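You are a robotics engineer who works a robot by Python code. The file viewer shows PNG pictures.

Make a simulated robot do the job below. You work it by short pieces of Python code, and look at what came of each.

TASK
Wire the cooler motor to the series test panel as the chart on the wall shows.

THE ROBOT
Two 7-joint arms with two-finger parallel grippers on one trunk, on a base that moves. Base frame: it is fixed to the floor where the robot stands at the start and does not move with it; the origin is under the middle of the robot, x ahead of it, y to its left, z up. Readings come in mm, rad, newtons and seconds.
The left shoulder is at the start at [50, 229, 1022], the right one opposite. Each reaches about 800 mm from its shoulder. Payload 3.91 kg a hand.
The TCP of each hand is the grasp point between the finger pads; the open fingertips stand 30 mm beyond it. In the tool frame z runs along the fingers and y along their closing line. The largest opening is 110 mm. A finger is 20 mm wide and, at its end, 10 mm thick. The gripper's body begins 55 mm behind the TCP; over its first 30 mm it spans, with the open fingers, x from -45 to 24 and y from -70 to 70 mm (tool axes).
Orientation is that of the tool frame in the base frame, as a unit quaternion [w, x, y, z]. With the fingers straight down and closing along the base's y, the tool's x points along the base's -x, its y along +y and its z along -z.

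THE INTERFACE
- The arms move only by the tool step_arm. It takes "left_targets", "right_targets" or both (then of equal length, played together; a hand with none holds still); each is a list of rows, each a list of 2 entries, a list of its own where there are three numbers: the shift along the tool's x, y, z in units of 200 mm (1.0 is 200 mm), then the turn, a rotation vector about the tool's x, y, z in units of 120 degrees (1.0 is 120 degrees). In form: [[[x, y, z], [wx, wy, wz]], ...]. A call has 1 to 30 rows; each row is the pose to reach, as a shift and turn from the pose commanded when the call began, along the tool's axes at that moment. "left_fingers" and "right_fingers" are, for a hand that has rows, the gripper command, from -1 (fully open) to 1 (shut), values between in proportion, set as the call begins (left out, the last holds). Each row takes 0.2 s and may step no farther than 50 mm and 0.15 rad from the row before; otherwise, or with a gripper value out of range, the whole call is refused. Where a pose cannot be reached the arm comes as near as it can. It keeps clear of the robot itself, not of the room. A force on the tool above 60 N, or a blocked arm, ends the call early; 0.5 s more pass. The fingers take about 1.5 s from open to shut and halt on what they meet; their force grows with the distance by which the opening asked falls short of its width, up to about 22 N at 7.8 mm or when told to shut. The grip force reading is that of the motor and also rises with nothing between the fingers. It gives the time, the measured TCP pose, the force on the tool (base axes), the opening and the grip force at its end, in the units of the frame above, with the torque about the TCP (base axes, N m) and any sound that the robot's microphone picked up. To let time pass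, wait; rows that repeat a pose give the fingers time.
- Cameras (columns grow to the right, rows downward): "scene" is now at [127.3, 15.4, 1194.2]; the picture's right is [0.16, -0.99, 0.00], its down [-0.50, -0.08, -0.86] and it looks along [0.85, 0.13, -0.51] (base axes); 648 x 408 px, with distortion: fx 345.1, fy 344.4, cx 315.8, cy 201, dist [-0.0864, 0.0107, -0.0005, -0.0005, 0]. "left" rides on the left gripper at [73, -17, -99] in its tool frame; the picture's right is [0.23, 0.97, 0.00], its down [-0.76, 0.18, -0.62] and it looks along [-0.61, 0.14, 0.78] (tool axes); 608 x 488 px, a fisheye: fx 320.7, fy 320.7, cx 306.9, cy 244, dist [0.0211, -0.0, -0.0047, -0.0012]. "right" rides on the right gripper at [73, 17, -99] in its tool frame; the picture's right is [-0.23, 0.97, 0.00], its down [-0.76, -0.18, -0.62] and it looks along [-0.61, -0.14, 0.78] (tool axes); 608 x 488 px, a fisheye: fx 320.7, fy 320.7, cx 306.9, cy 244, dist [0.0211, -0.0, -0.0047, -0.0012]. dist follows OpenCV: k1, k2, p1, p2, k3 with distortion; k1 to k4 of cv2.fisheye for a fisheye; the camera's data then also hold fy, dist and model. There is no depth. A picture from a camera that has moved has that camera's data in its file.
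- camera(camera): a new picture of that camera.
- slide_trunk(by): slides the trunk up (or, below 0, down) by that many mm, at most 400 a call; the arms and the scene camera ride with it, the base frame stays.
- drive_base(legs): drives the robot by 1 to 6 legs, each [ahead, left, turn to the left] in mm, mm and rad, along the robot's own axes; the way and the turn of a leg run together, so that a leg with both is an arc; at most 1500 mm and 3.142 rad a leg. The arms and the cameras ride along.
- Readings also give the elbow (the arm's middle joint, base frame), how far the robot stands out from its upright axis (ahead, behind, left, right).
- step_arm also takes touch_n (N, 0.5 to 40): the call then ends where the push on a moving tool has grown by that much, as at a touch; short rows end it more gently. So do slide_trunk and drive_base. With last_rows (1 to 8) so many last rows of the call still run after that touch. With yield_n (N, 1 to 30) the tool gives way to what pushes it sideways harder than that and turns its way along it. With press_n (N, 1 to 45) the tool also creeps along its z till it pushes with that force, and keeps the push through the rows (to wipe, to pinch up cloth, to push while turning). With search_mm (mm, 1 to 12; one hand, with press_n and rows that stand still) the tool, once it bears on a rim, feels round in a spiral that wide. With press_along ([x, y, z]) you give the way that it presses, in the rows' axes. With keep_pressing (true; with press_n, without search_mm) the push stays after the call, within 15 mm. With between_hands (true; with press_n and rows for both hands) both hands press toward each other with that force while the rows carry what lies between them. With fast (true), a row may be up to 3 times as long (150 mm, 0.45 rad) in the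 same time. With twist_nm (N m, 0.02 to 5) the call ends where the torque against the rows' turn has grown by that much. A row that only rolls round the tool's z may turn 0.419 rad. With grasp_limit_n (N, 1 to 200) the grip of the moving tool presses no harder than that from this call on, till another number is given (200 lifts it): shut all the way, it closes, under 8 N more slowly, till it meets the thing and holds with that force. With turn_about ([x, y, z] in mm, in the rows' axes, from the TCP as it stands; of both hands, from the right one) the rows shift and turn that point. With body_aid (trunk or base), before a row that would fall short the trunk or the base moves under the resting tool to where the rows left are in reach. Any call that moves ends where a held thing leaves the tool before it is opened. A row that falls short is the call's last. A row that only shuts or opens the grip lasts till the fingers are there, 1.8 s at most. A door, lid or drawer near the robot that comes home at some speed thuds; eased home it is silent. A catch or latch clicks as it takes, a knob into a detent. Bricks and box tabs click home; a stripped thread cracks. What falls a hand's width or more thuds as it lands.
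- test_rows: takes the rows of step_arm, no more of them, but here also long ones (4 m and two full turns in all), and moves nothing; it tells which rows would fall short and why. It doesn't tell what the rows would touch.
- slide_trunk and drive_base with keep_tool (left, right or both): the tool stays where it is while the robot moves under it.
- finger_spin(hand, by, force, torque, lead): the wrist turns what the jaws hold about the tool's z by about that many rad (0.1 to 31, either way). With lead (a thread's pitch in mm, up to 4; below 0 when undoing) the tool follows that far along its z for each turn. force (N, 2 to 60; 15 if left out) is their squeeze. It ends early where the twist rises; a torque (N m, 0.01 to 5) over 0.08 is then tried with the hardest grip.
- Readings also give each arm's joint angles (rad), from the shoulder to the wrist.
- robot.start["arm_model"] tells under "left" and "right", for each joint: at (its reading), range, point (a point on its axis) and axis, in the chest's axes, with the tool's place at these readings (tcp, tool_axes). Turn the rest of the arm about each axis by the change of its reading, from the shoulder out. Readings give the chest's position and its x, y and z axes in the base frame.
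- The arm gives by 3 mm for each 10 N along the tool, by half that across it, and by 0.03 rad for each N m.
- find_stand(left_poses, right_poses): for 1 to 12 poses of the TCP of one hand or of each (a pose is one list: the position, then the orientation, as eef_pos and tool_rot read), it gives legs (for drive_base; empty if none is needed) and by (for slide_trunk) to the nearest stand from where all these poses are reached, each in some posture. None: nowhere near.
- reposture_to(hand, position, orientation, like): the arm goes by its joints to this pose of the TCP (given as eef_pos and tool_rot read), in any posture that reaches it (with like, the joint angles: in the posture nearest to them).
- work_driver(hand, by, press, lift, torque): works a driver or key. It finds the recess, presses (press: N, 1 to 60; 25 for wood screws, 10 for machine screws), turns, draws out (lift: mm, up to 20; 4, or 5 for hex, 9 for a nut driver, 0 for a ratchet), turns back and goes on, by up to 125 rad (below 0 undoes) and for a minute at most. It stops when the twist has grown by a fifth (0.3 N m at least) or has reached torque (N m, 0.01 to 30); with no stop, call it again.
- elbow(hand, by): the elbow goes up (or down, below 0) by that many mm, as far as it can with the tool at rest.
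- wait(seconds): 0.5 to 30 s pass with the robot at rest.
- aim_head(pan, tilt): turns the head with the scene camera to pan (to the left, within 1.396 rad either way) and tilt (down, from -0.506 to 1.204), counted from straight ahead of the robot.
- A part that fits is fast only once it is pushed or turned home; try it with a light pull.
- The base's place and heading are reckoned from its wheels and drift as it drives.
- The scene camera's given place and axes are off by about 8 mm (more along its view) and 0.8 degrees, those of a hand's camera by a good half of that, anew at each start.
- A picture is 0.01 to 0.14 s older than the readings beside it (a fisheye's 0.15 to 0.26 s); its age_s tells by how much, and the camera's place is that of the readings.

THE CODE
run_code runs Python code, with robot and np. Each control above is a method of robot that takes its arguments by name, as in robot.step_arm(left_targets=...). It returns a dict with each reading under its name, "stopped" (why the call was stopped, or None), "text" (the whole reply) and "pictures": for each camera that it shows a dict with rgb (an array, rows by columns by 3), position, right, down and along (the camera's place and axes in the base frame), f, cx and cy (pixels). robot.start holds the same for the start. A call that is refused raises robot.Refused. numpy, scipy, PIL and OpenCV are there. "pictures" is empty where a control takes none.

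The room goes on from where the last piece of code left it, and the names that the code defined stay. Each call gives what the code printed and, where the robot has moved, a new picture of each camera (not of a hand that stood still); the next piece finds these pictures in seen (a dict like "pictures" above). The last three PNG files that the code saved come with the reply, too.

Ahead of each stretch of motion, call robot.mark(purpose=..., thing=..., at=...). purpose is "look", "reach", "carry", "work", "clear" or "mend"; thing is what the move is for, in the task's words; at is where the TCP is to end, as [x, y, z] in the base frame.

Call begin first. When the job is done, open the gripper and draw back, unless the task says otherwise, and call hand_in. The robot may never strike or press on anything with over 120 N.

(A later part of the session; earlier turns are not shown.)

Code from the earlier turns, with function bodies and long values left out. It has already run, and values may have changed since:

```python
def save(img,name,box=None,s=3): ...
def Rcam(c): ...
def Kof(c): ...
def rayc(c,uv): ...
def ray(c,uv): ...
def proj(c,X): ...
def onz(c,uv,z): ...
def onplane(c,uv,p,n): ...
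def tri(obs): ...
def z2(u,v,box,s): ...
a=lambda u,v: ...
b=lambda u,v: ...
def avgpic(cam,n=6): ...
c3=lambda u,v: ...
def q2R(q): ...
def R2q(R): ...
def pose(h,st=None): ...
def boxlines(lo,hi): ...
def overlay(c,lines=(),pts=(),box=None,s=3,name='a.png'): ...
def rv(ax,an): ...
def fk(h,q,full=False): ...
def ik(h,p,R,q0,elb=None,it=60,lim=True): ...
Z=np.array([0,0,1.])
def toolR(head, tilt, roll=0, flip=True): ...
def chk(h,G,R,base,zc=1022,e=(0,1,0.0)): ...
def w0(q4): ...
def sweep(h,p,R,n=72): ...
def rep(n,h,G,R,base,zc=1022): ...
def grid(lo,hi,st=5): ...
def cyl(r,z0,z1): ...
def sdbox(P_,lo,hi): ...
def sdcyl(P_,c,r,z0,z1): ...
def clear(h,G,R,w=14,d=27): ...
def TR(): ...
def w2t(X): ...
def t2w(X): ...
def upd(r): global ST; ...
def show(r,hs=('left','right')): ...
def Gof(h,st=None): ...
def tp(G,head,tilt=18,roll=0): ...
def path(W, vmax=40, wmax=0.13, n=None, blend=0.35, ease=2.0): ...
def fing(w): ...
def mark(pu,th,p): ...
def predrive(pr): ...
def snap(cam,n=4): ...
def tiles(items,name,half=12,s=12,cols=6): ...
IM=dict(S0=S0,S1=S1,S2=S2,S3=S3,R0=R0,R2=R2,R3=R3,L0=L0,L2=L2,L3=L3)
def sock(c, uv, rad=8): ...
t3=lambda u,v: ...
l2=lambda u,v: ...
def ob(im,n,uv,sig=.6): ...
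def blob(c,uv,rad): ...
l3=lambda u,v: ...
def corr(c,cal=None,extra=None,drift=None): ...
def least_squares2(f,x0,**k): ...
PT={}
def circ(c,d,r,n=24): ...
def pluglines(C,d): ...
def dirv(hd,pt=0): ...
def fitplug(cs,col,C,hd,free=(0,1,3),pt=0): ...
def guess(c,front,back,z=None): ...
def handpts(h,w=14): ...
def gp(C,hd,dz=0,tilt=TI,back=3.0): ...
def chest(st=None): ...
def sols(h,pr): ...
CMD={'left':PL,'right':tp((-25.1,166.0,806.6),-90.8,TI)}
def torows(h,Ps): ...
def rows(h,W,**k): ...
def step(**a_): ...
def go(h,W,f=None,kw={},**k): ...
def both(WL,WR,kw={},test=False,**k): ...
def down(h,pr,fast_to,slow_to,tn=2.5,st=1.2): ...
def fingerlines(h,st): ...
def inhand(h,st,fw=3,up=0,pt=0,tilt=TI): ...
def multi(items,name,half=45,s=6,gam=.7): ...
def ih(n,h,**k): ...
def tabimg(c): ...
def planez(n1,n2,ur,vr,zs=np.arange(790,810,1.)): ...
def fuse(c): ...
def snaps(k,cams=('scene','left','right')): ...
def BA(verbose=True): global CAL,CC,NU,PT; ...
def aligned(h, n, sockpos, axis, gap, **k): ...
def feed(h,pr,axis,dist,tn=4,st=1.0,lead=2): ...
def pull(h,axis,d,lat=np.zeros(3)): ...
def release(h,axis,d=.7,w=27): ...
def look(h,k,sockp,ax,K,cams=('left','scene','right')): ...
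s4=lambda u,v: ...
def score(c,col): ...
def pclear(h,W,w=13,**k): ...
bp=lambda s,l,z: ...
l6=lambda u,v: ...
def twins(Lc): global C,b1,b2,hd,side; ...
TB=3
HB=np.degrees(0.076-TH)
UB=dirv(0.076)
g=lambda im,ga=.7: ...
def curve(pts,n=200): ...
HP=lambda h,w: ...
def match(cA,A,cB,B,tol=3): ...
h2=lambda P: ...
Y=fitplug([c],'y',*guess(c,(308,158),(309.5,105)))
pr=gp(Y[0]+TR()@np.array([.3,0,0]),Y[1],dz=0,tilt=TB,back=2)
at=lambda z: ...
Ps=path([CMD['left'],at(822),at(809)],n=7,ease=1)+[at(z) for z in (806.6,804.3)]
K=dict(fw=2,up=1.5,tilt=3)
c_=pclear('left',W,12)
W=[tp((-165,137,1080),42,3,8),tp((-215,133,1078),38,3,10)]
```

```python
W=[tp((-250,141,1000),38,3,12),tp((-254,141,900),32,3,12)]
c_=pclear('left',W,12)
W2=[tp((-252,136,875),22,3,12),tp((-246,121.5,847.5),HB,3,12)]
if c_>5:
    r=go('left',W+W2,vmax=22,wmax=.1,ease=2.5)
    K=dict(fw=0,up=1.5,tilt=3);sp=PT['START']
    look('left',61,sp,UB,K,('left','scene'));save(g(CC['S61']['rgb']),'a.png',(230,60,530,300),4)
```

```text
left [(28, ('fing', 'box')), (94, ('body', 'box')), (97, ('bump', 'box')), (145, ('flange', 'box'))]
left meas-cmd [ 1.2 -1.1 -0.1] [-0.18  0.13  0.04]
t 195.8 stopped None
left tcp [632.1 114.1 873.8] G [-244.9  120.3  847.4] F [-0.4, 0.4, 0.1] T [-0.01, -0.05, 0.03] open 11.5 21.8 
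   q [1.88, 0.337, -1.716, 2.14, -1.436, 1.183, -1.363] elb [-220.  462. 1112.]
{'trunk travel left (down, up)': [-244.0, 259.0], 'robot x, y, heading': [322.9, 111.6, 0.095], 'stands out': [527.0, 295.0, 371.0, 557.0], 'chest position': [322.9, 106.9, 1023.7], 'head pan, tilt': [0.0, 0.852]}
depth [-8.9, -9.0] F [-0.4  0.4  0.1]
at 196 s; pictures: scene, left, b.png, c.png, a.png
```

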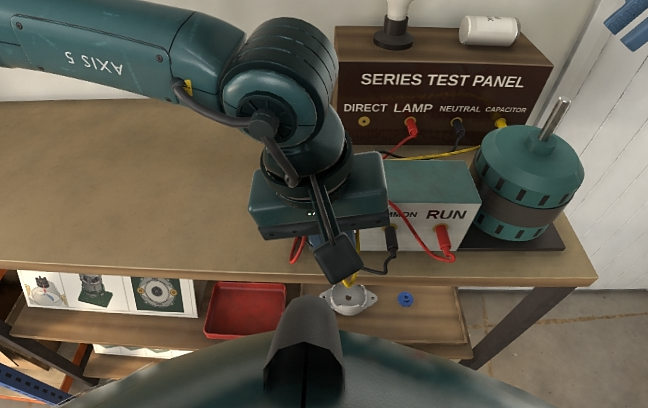

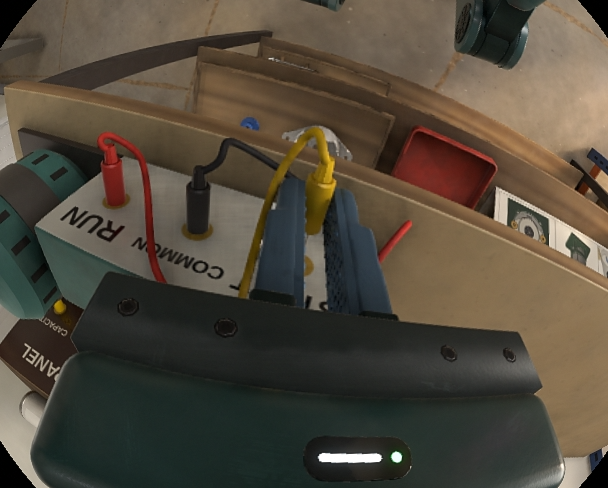

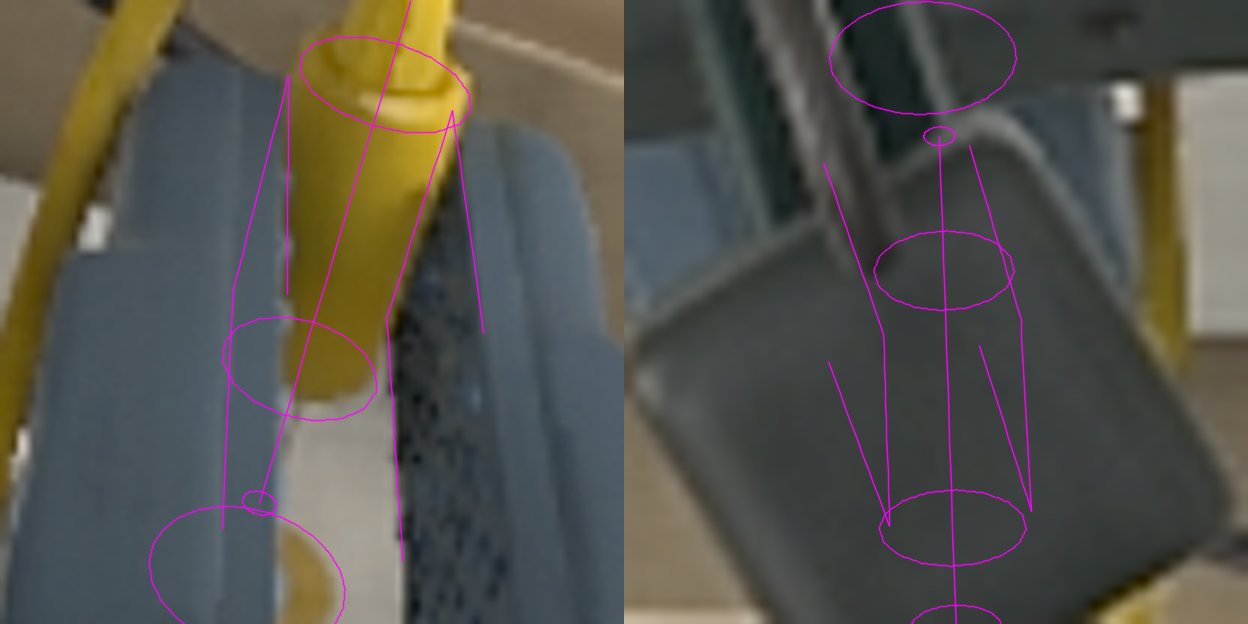

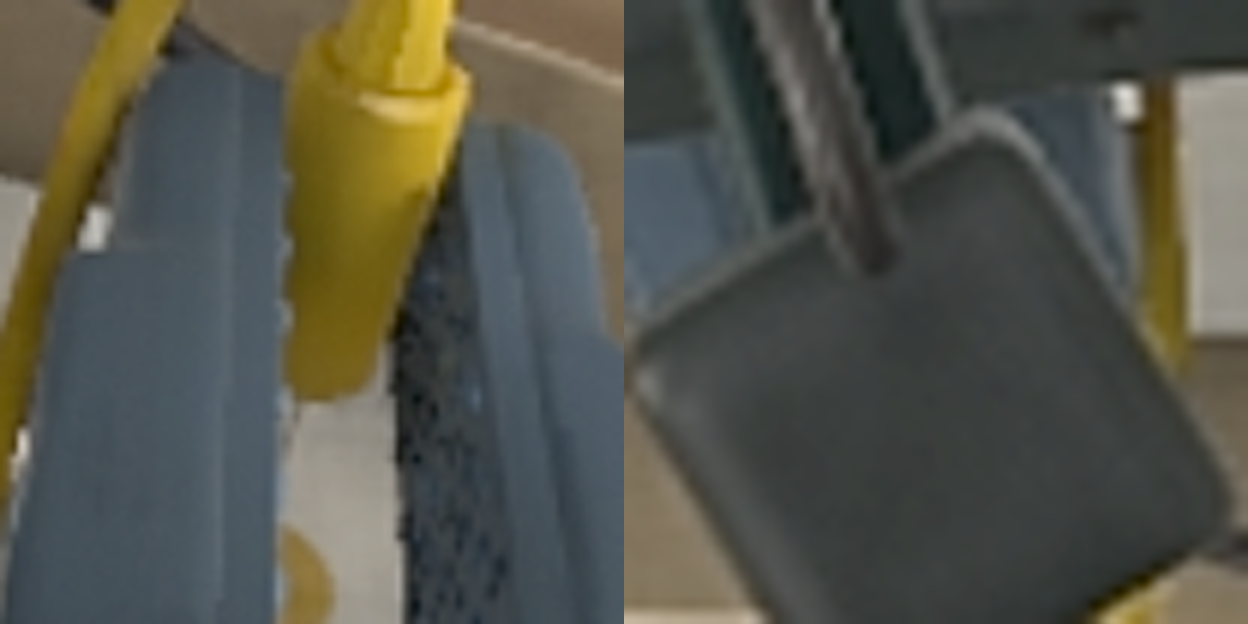

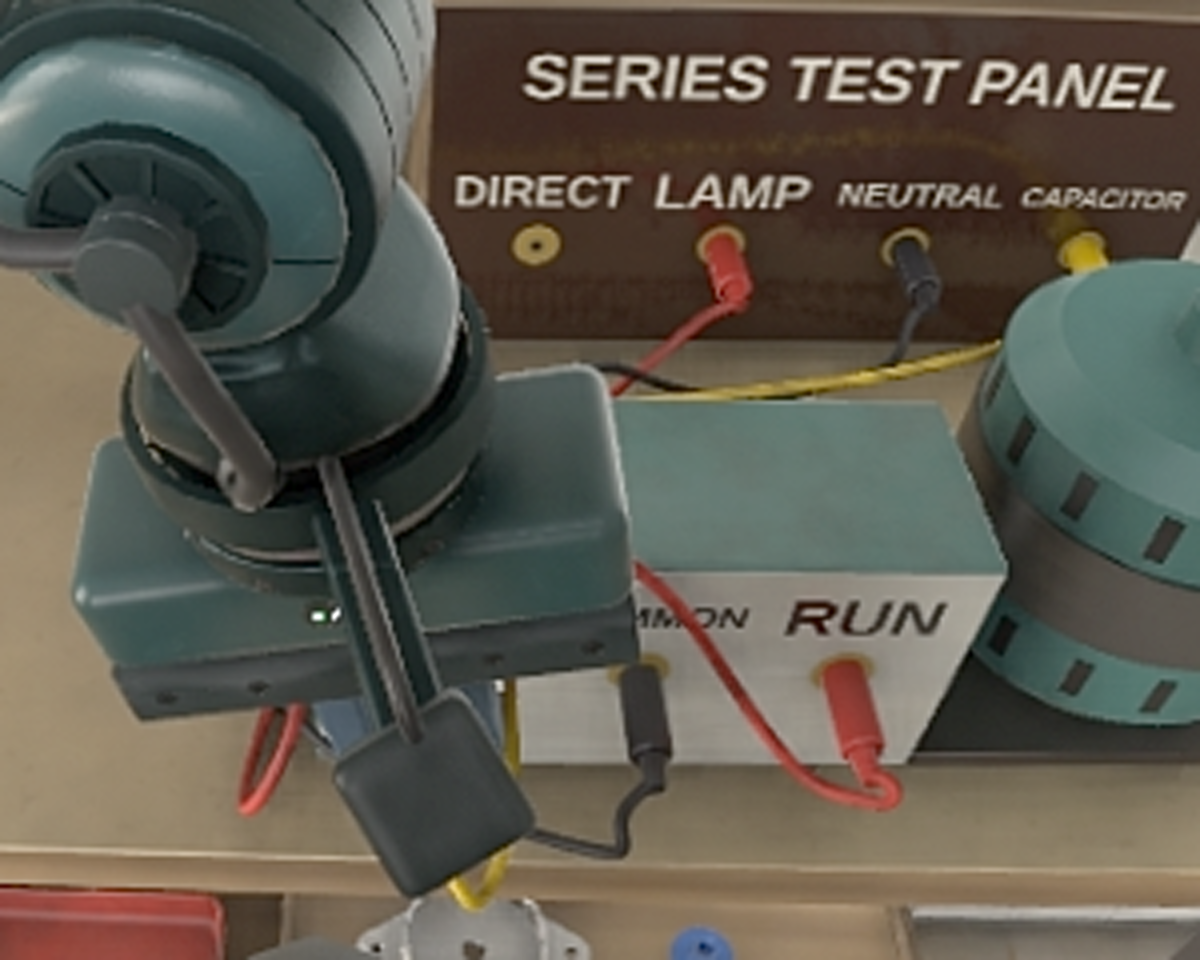

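```python
K=dict(fw=0,up=1.0,tilt=3)
c,L,C=ih('S60','left',**K);overlay(c,L,[],(295,0,385,70),12,'a.png')
c,L,C=ih('S59','left',**K);overlay(c,L,[],(290,20,360,75),15,'b.png')
c=CC['L61'];LL=[]
for k in('START','COMMON','RUN'):
    X=circ(PT[k],UB,9);LL+=list(zip(X[:-1],X[1:]))
overlay(c,LL+ih('L61','left',**K)[1],[],(90,140,370,300),5,'c.png')
```

```text
at 196 s; pictures: a.png, b.png, c.png
```

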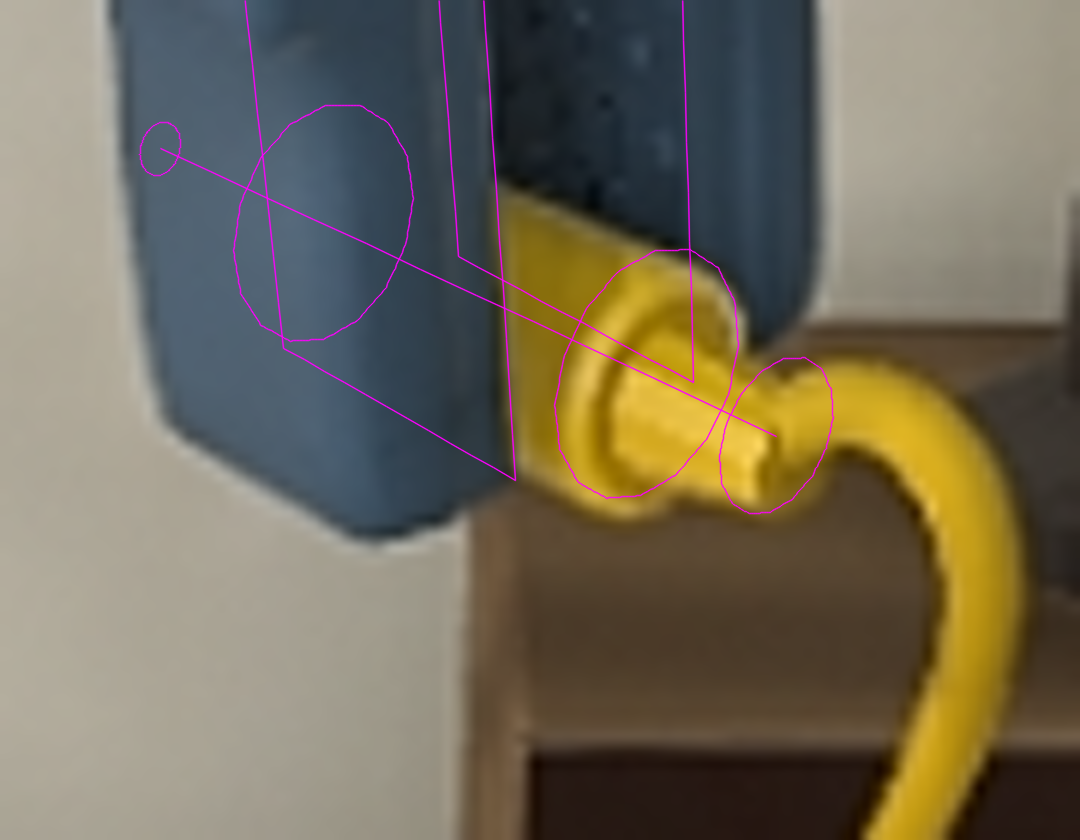

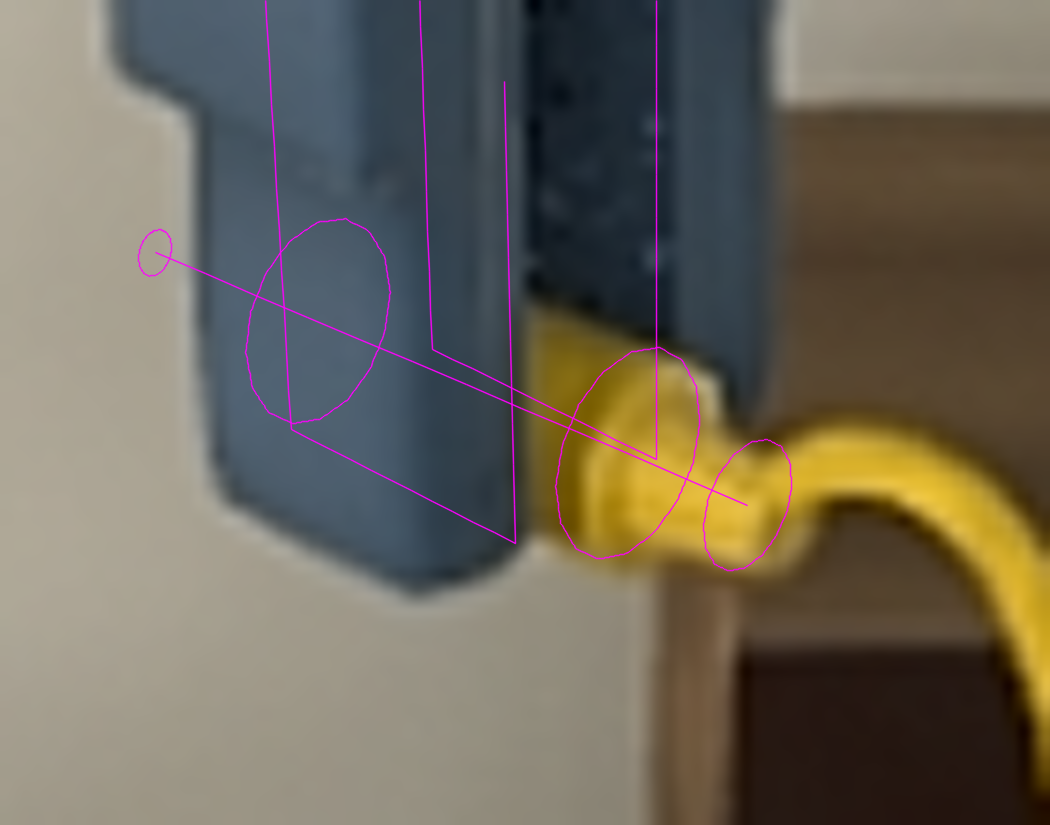

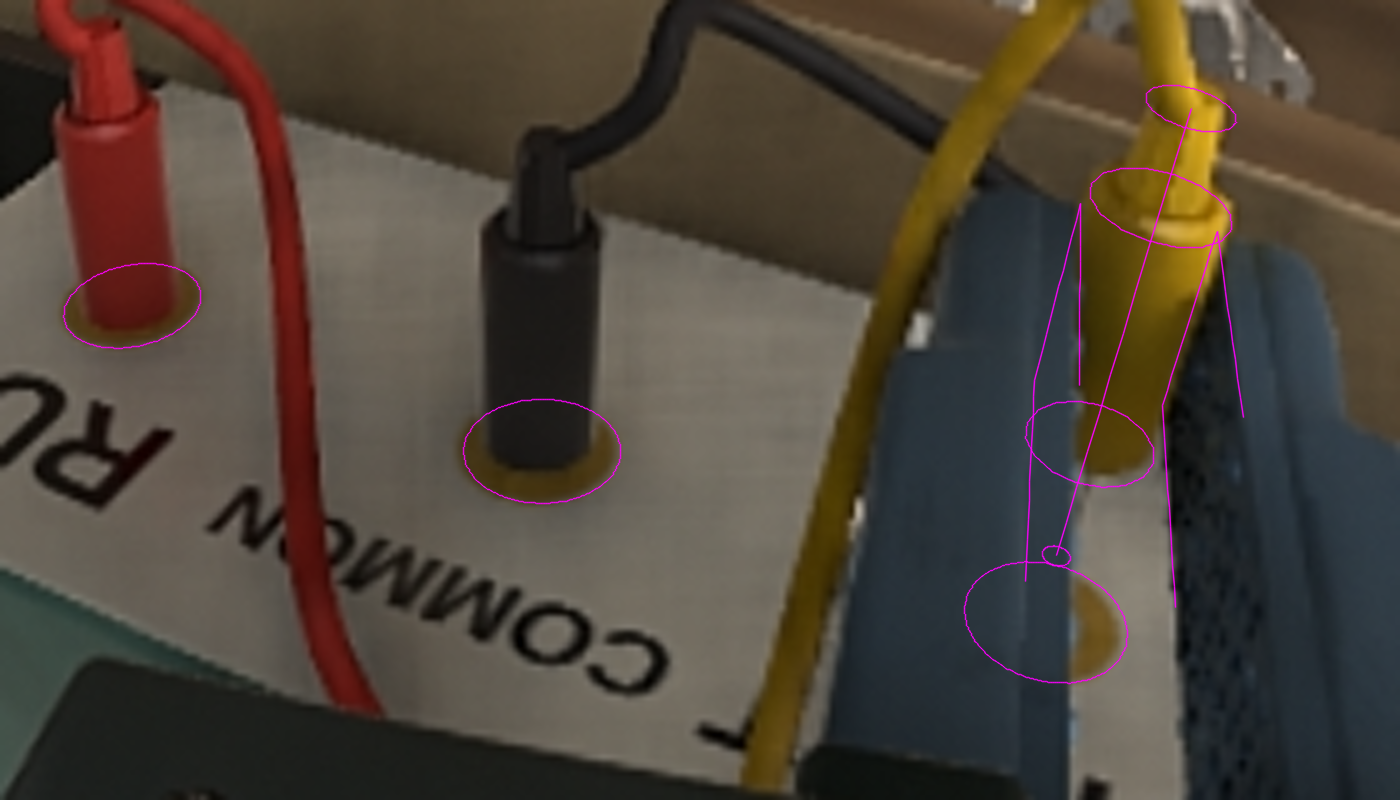

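```python
K=dict(fw=0,up=0.6,tilt=3);sp=PT['START']+TR()@np.array([0,-.5,-.3])
pr=aligned('left','L61',sp,UB,2.5,**K)
mark('work','yellow plug into START',pr[0]+UB*18)
r=feed('left',pr,UB,13.2,tn=4,st=1.2)
look('left',62,sp,UB,K,('left',))
```

```text
tip [-215.6  120.5  848.3] shift [6.4 0.5 0.5] turn 0.1
left meas-cmd [-0.  -0.6  0.7] [-0.3   0.13  0.19]
t 198.8 stopped stopped in row 13 (left hand): the force on the tool changed by as much as was asked; the commanded pose now lies on the row's line, as far along as the tool got
left tcp [647.4 116.4 875.1] G [-229.4  121.2  848.8] F [0.0, -0.2, -0.2] T [0.01, -0.04, 0.0] open 11.5 22.0 
   q [1.869, 0.349, -1.716, 2.094, -1.428, 1.194, -1.421] elb [-221.  464. 1108.]
{'trunk travel left (down, up)': [-243.0, 260.0], 'robot x, y, heading': [323.0, 111.6, 0.095], 'stands out': [528.0, 295.0, 372.0, 556.0], 'chest position': [323.1, 107.0, 1023.7], 'head pan, tilt': [0.0, 0.852], 'stopped in row 13 (left hand)': "the force on the tool changed by as much as was asked; the commanded pose now lies on the row's line, as far along as the tool got"}
depth [7.3] F [-0.  -0.2 -0.2]
at 199 s; pictures: scene, left, b.png, c.png
```

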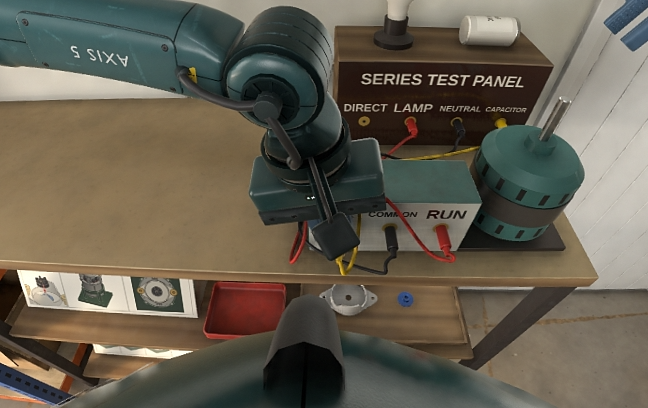

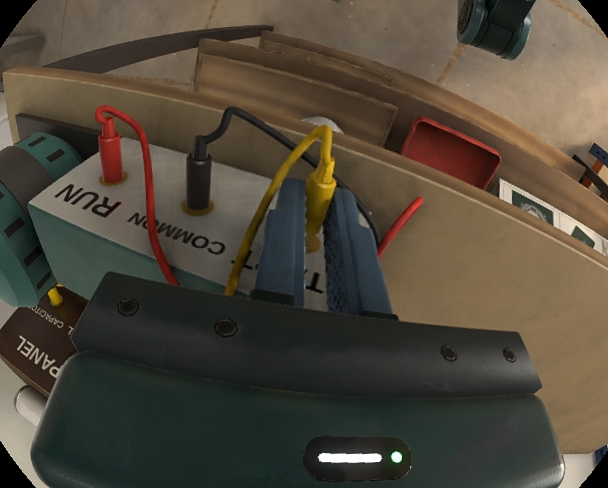

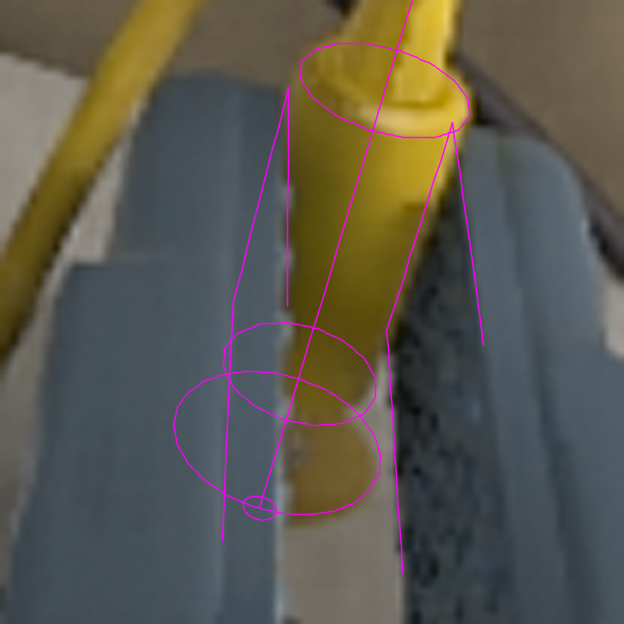

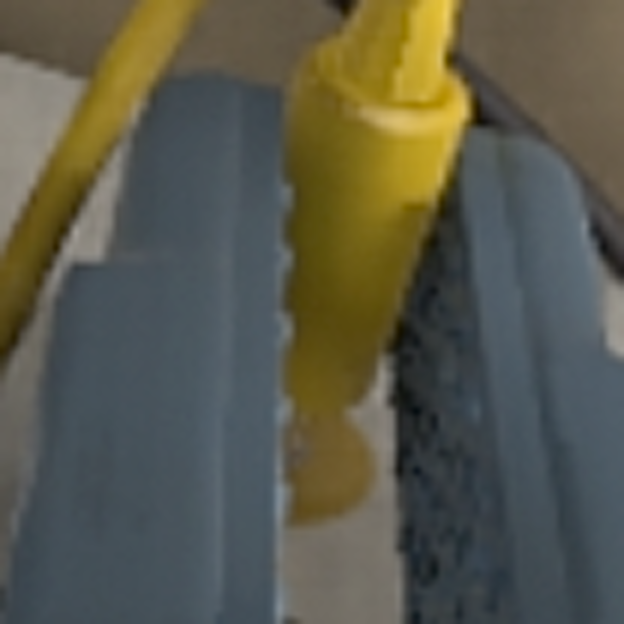

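```python
r=feed('left',CMD['left'],UB,19.3,tn=16,lead=0,st=1.6)
print([l for l in r['text'].split('\n') if 'heard' in l or 'sound' in l])
look('left',63,sp,UB,K,('left',))
```

```text
left meas-cmd [-0.  -0.3  1.3] [-0.16  0.54 -0.2 ]
t 201.8 stopped stopped in row 12 (left hand): the force on the tool changed by as much as was asked; the commanded pose now lies on the row's line, as far along as the tool got
left tcp [658.  117.5 875.7] G [-219.   121.4  849.3] F [-3.8, -0.3, 3.0] T [0.01, 0.01, -0.04] open 11.5 22.3 
   q [1.857, 0.349, -1.712, 2.058, -1.417, 1.204, -1.464] elb [-221.  469. 1106.]
{'trunk travel left (down, up)': [-243.0, 260.0], 'robot x, y, heading': [323.1, 111.6, 0.095], 'stands out': [527.0, 295.0, 372.0, 556.0], 'chest position': [322.9, 106.9, 1023.8], 'head pan, tilt': [0.0, 0.852], 'heard': 'snap', 'stopped in row 12 (left hand)': "the force on the tool changed by as much as was asked; the commanded pose now lies on the row's line, as far along as the tool got"}
['heard: snap']
depth [17.2] F [-3.8  0.   3. ]
at 202 s; pictures: scene, left, b.png, c.png
```

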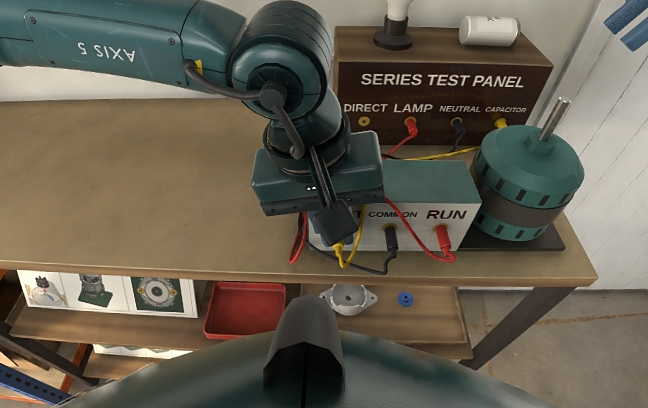

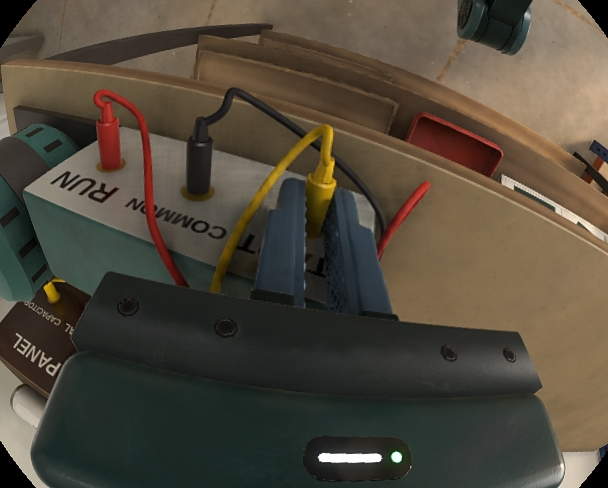

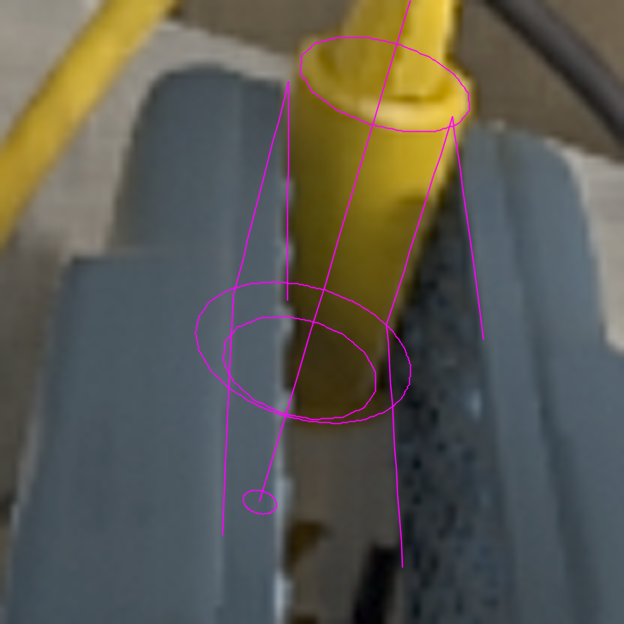

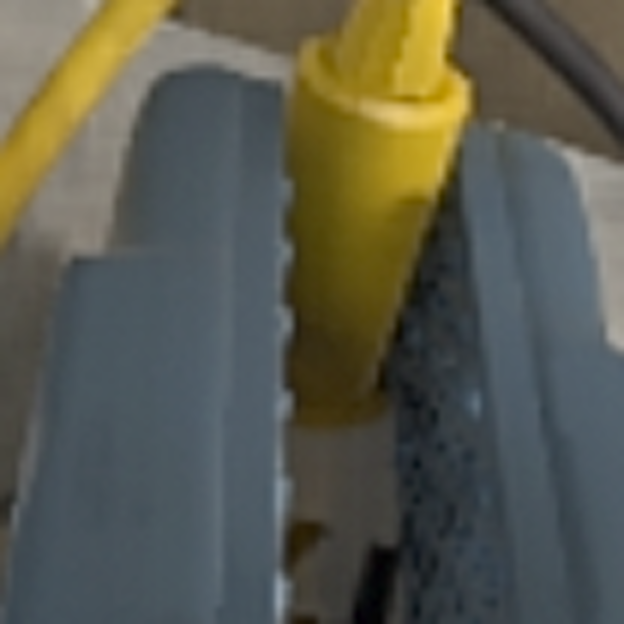

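```python
mark('work','yellow plug in START (light pull check)',CMD['left'][0]-UB*3.6)
r=pull('left',UB,3.6)
```

```text
left meas-cmd [ 3.1 -0.5  0.9] [ 0.   -0.69  0.17]
t 202.9 stopped None
left tcp [657.5 117.3 875.3] G [-218.9  121.3  848.9] F [4.8, 2.1, 2.7] T [0.05, -0.15, 0.07] open 11.5 21.7 
   q [1.862, 0.346, -1.716, 2.072, -1.44, 1.203, -1.44] elb [-219.  463. 1110.]
{'trunk travel left (down, up)': [-243.0, 260.0], 'robot x, y, heading': [323.0, 111.6, 0.095], 'stands out': [528.0, 295.0, 371.0, 556.0], 'chest position': [323.3, 107.2, 1023.8], 'head pan, tilt': [0.0, 0.852]}
F table [5.  1.7 2.7]
at 203 s; pictures: scene
```

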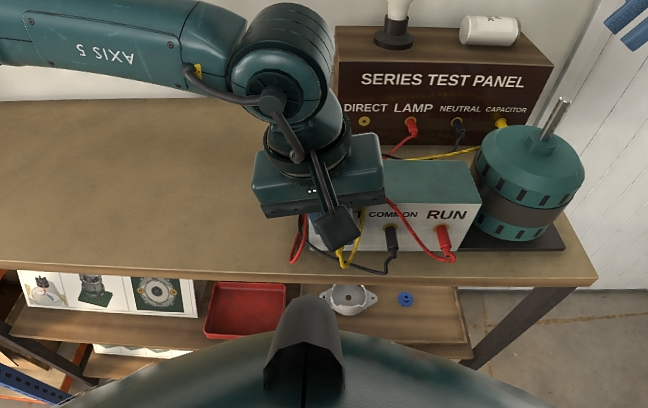

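```python
fin=tp((-300,270,1060),HB,12,12)
mark('clear','yellow plug in START',fin[0])
r=release('left',UB,2.0,20)
W=[tp((-224,127,880),HB,3,12),tp((-230,137,935),HB,3,12),fin]
pclear('left',W,20)
r=go('left',W,vmax=28,ease=3.5)
snaps(64);save(g(CC['S64']['rgb']),'a.png',(260,60,560,300),4);save(g(CC['L64']['rgb']),'b.png',None,2);save(g(CC['R64']['rgb']),'c.png',(100,0,440,200),4)
```

```text
left meas-cmd [ 0.6 -0.1 -0.1] [-0.07 -0.02 -0.02]
t 203.7 stopped None
left tcp [657.  117.6 874.3] G [-219.7  121.6  847.9] F [0.4, 0.1, 0.8] T [0.03, 0.01, -0.01] open 19.7 0.0 
   q [1.859, 0.347, -1.716, 2.066, -1.429, 1.204, -1.452] elb [-220.  466. 1107.]
{'trunk travel left (down, up)': [-243.0, 260.0], 'robot x, y, heading': [322.9, 111.6, 0.095], 'stands out': [528.0, 295.0, 372.0, 556.0], 'chest position': [323.0, 107.0, 1023.7], 'head pan, tilt': [0.0, 0.852]}
left [(2, ('fing', 'box')), (32, ('body', 'box')), (37, ('bump', 'box')), (86, ('flange', 'box'))]
left meas-cmd [ 2.4 -0.6  1.5] [ 0.13  0.18 -0.18]
t 207.0 stopped None
left tcp [ 562.   257.3 1087.3] G [-297.7  269.4 1061.4] F [-0.3, -0.2, 0.3] T [0.0, -0.01, 0.0] open 19.7 0.0 
   q [2.283, 0.852, -1.265, 2.241, -0.853, 1.649, -1.567] elb [-342.  597. 1170.]
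{'trunk travel left (down, up)': [-243.0, 260.0], 'robot x, y, heading': [322.9, 111.6, 0.095], 'stands out': [528.0, 295.0, 515.0, 556.0], 'chest position': [323.0, 106.9, 1023.5], 'head pan, tilt': [0.0, 0.852]}
at 207 s; pictures: scene, left, a.png, b.png, c.png
```

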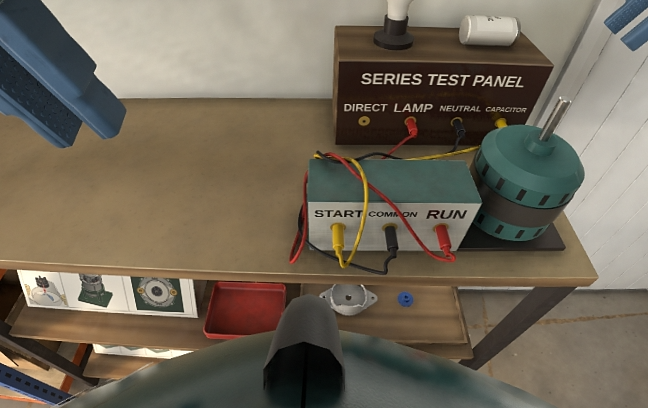

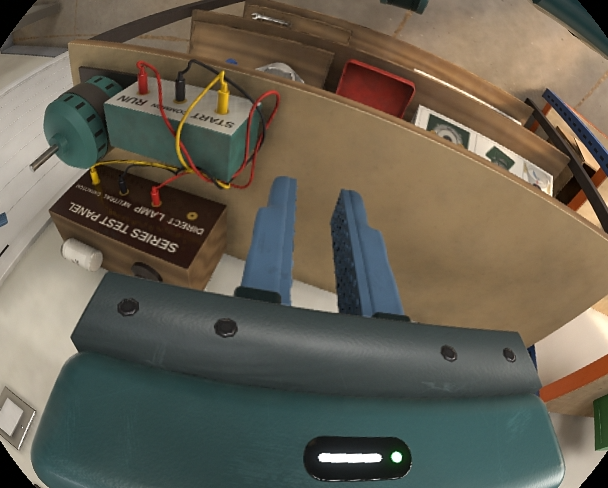

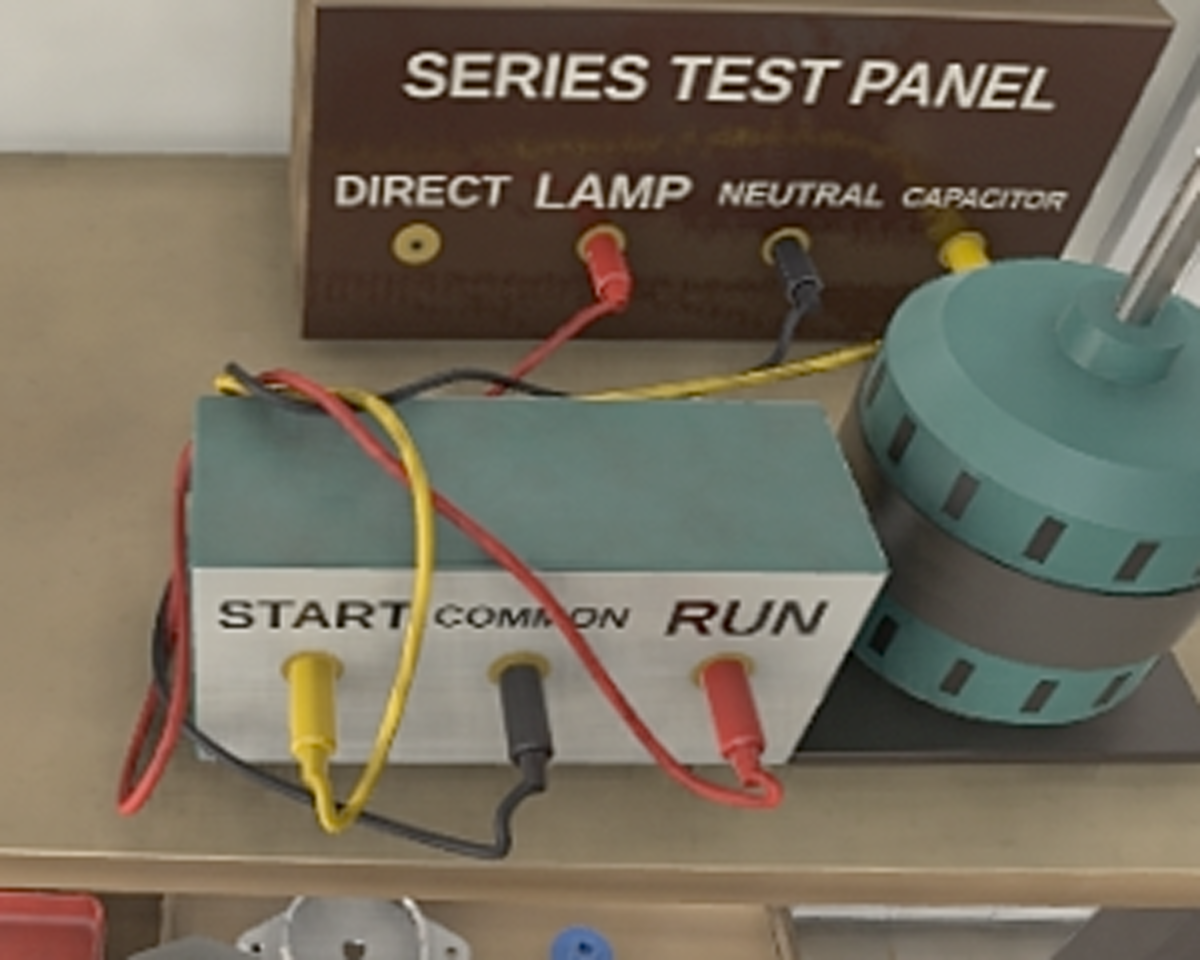

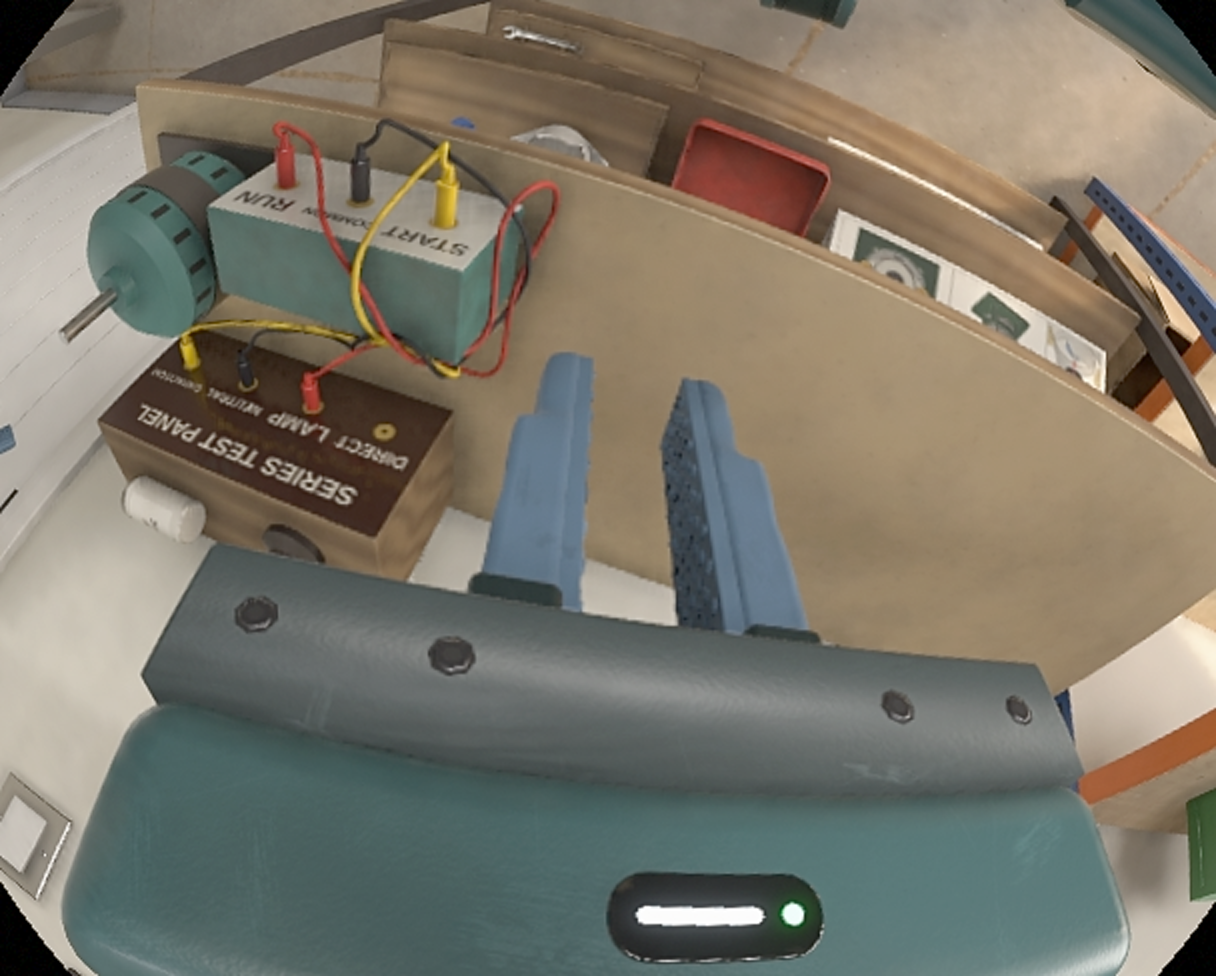

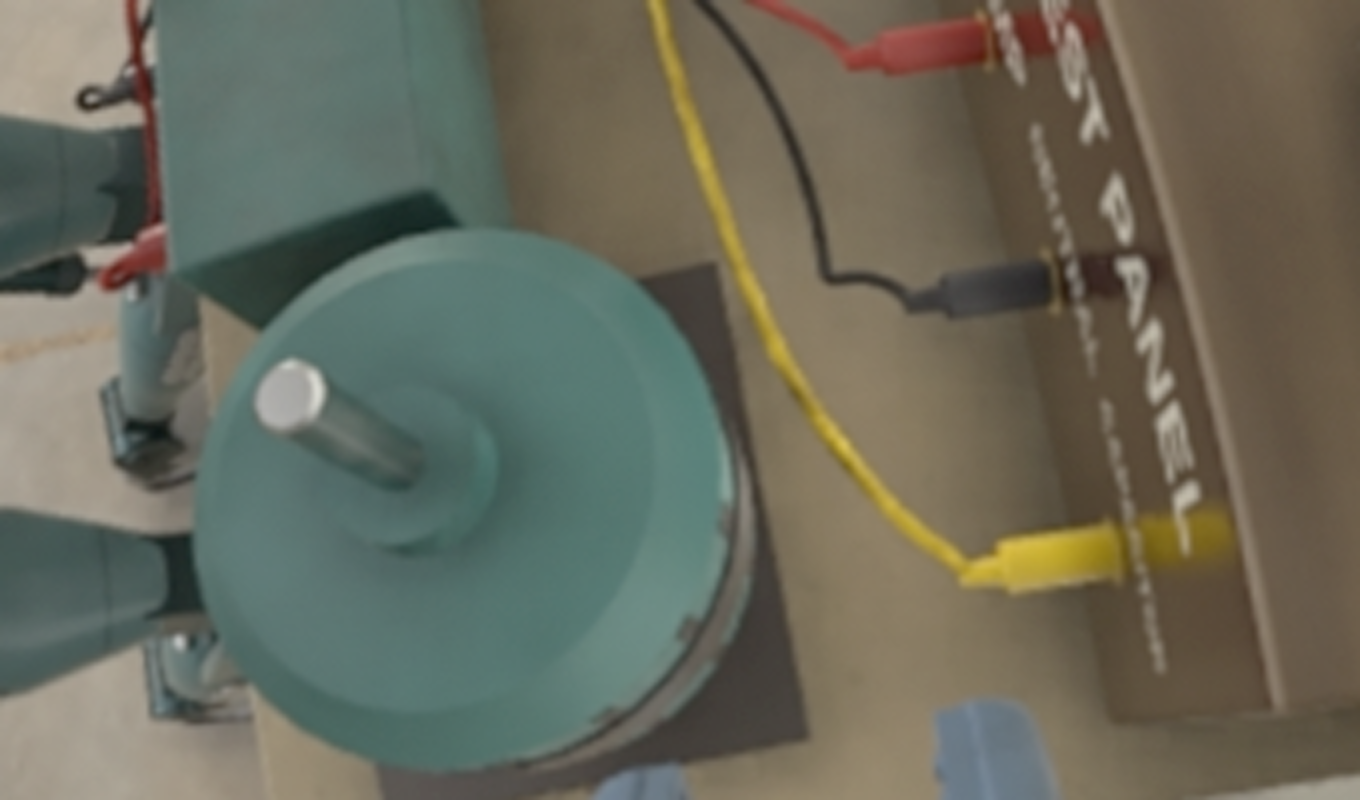

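```python
X=t2w((145,0,1200));out=[]
for k,c in IM.items():
    try:
        uv=proj(c,X);d=X-np.array(c['position']);H,Wd=c['rgb'].shape[:2]
        if d@np.array(c['along'])>0 and 80<uv[0]<Wd-80 and 40<uv[1]<H-100: out.append((k,uv.round().tolist(),round(float(np.linalg.norm(d)))))
    except Exception as e: pass
print(out)
sc=[o for o in out if IM[o[0]]['rgb'].shape[1]==648]
for n,o in zip('ab',sc[-2:]): save(IM[o[0]]['rgb'],n+'.png',None,2)
```

```text
[('S1', [393.0, 142.0], 903), ('S2', [393.0, 142.0], 903)]
at 207 s; pictures: a.png, b.png
```

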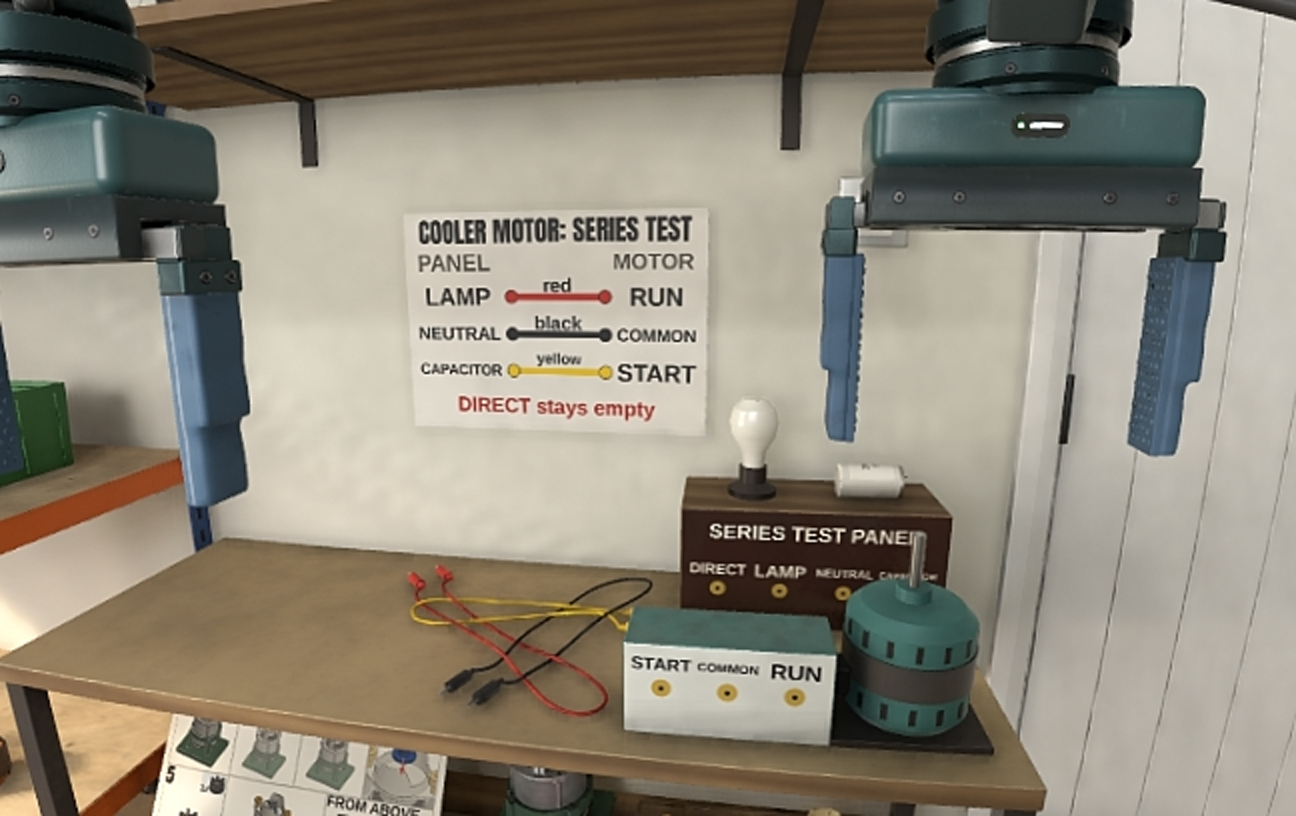

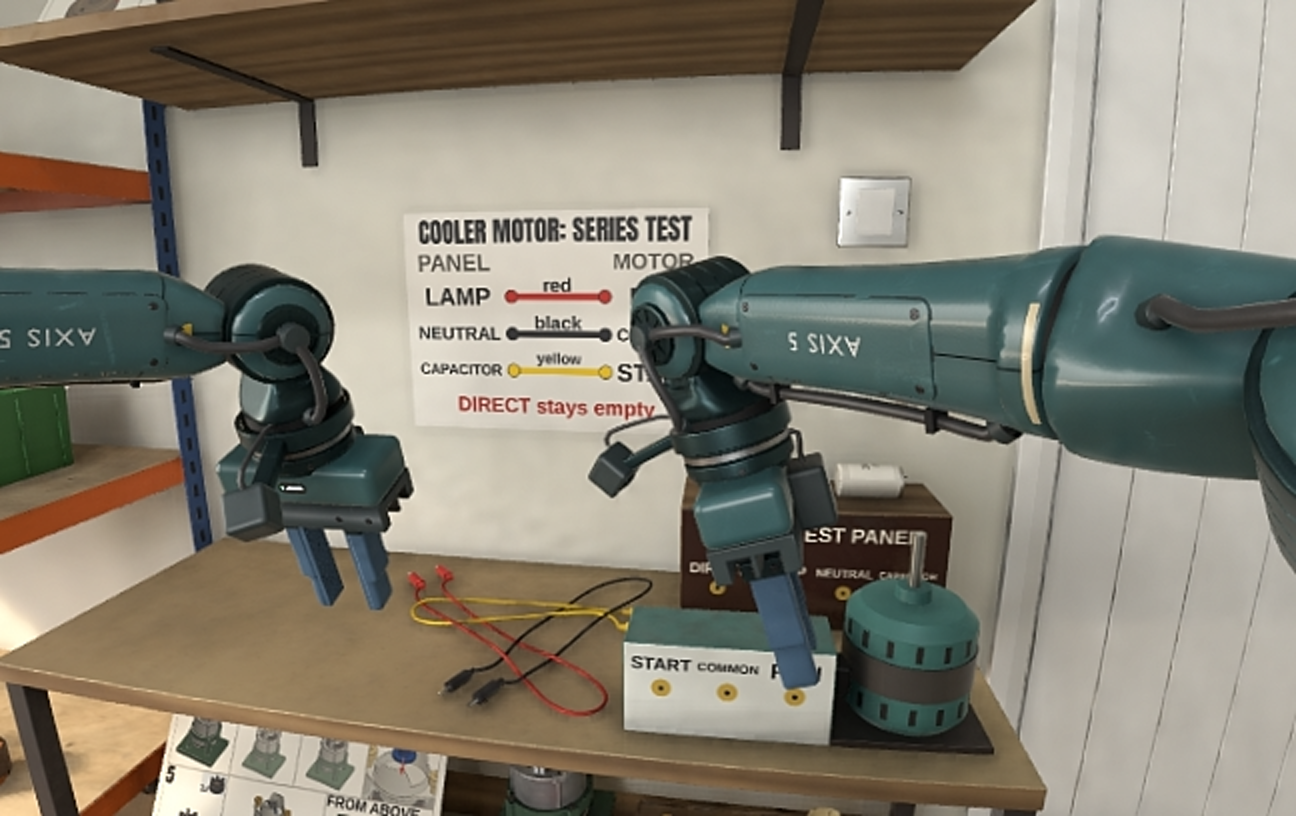

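Request:
hand_in()

```text
Handed in.
```

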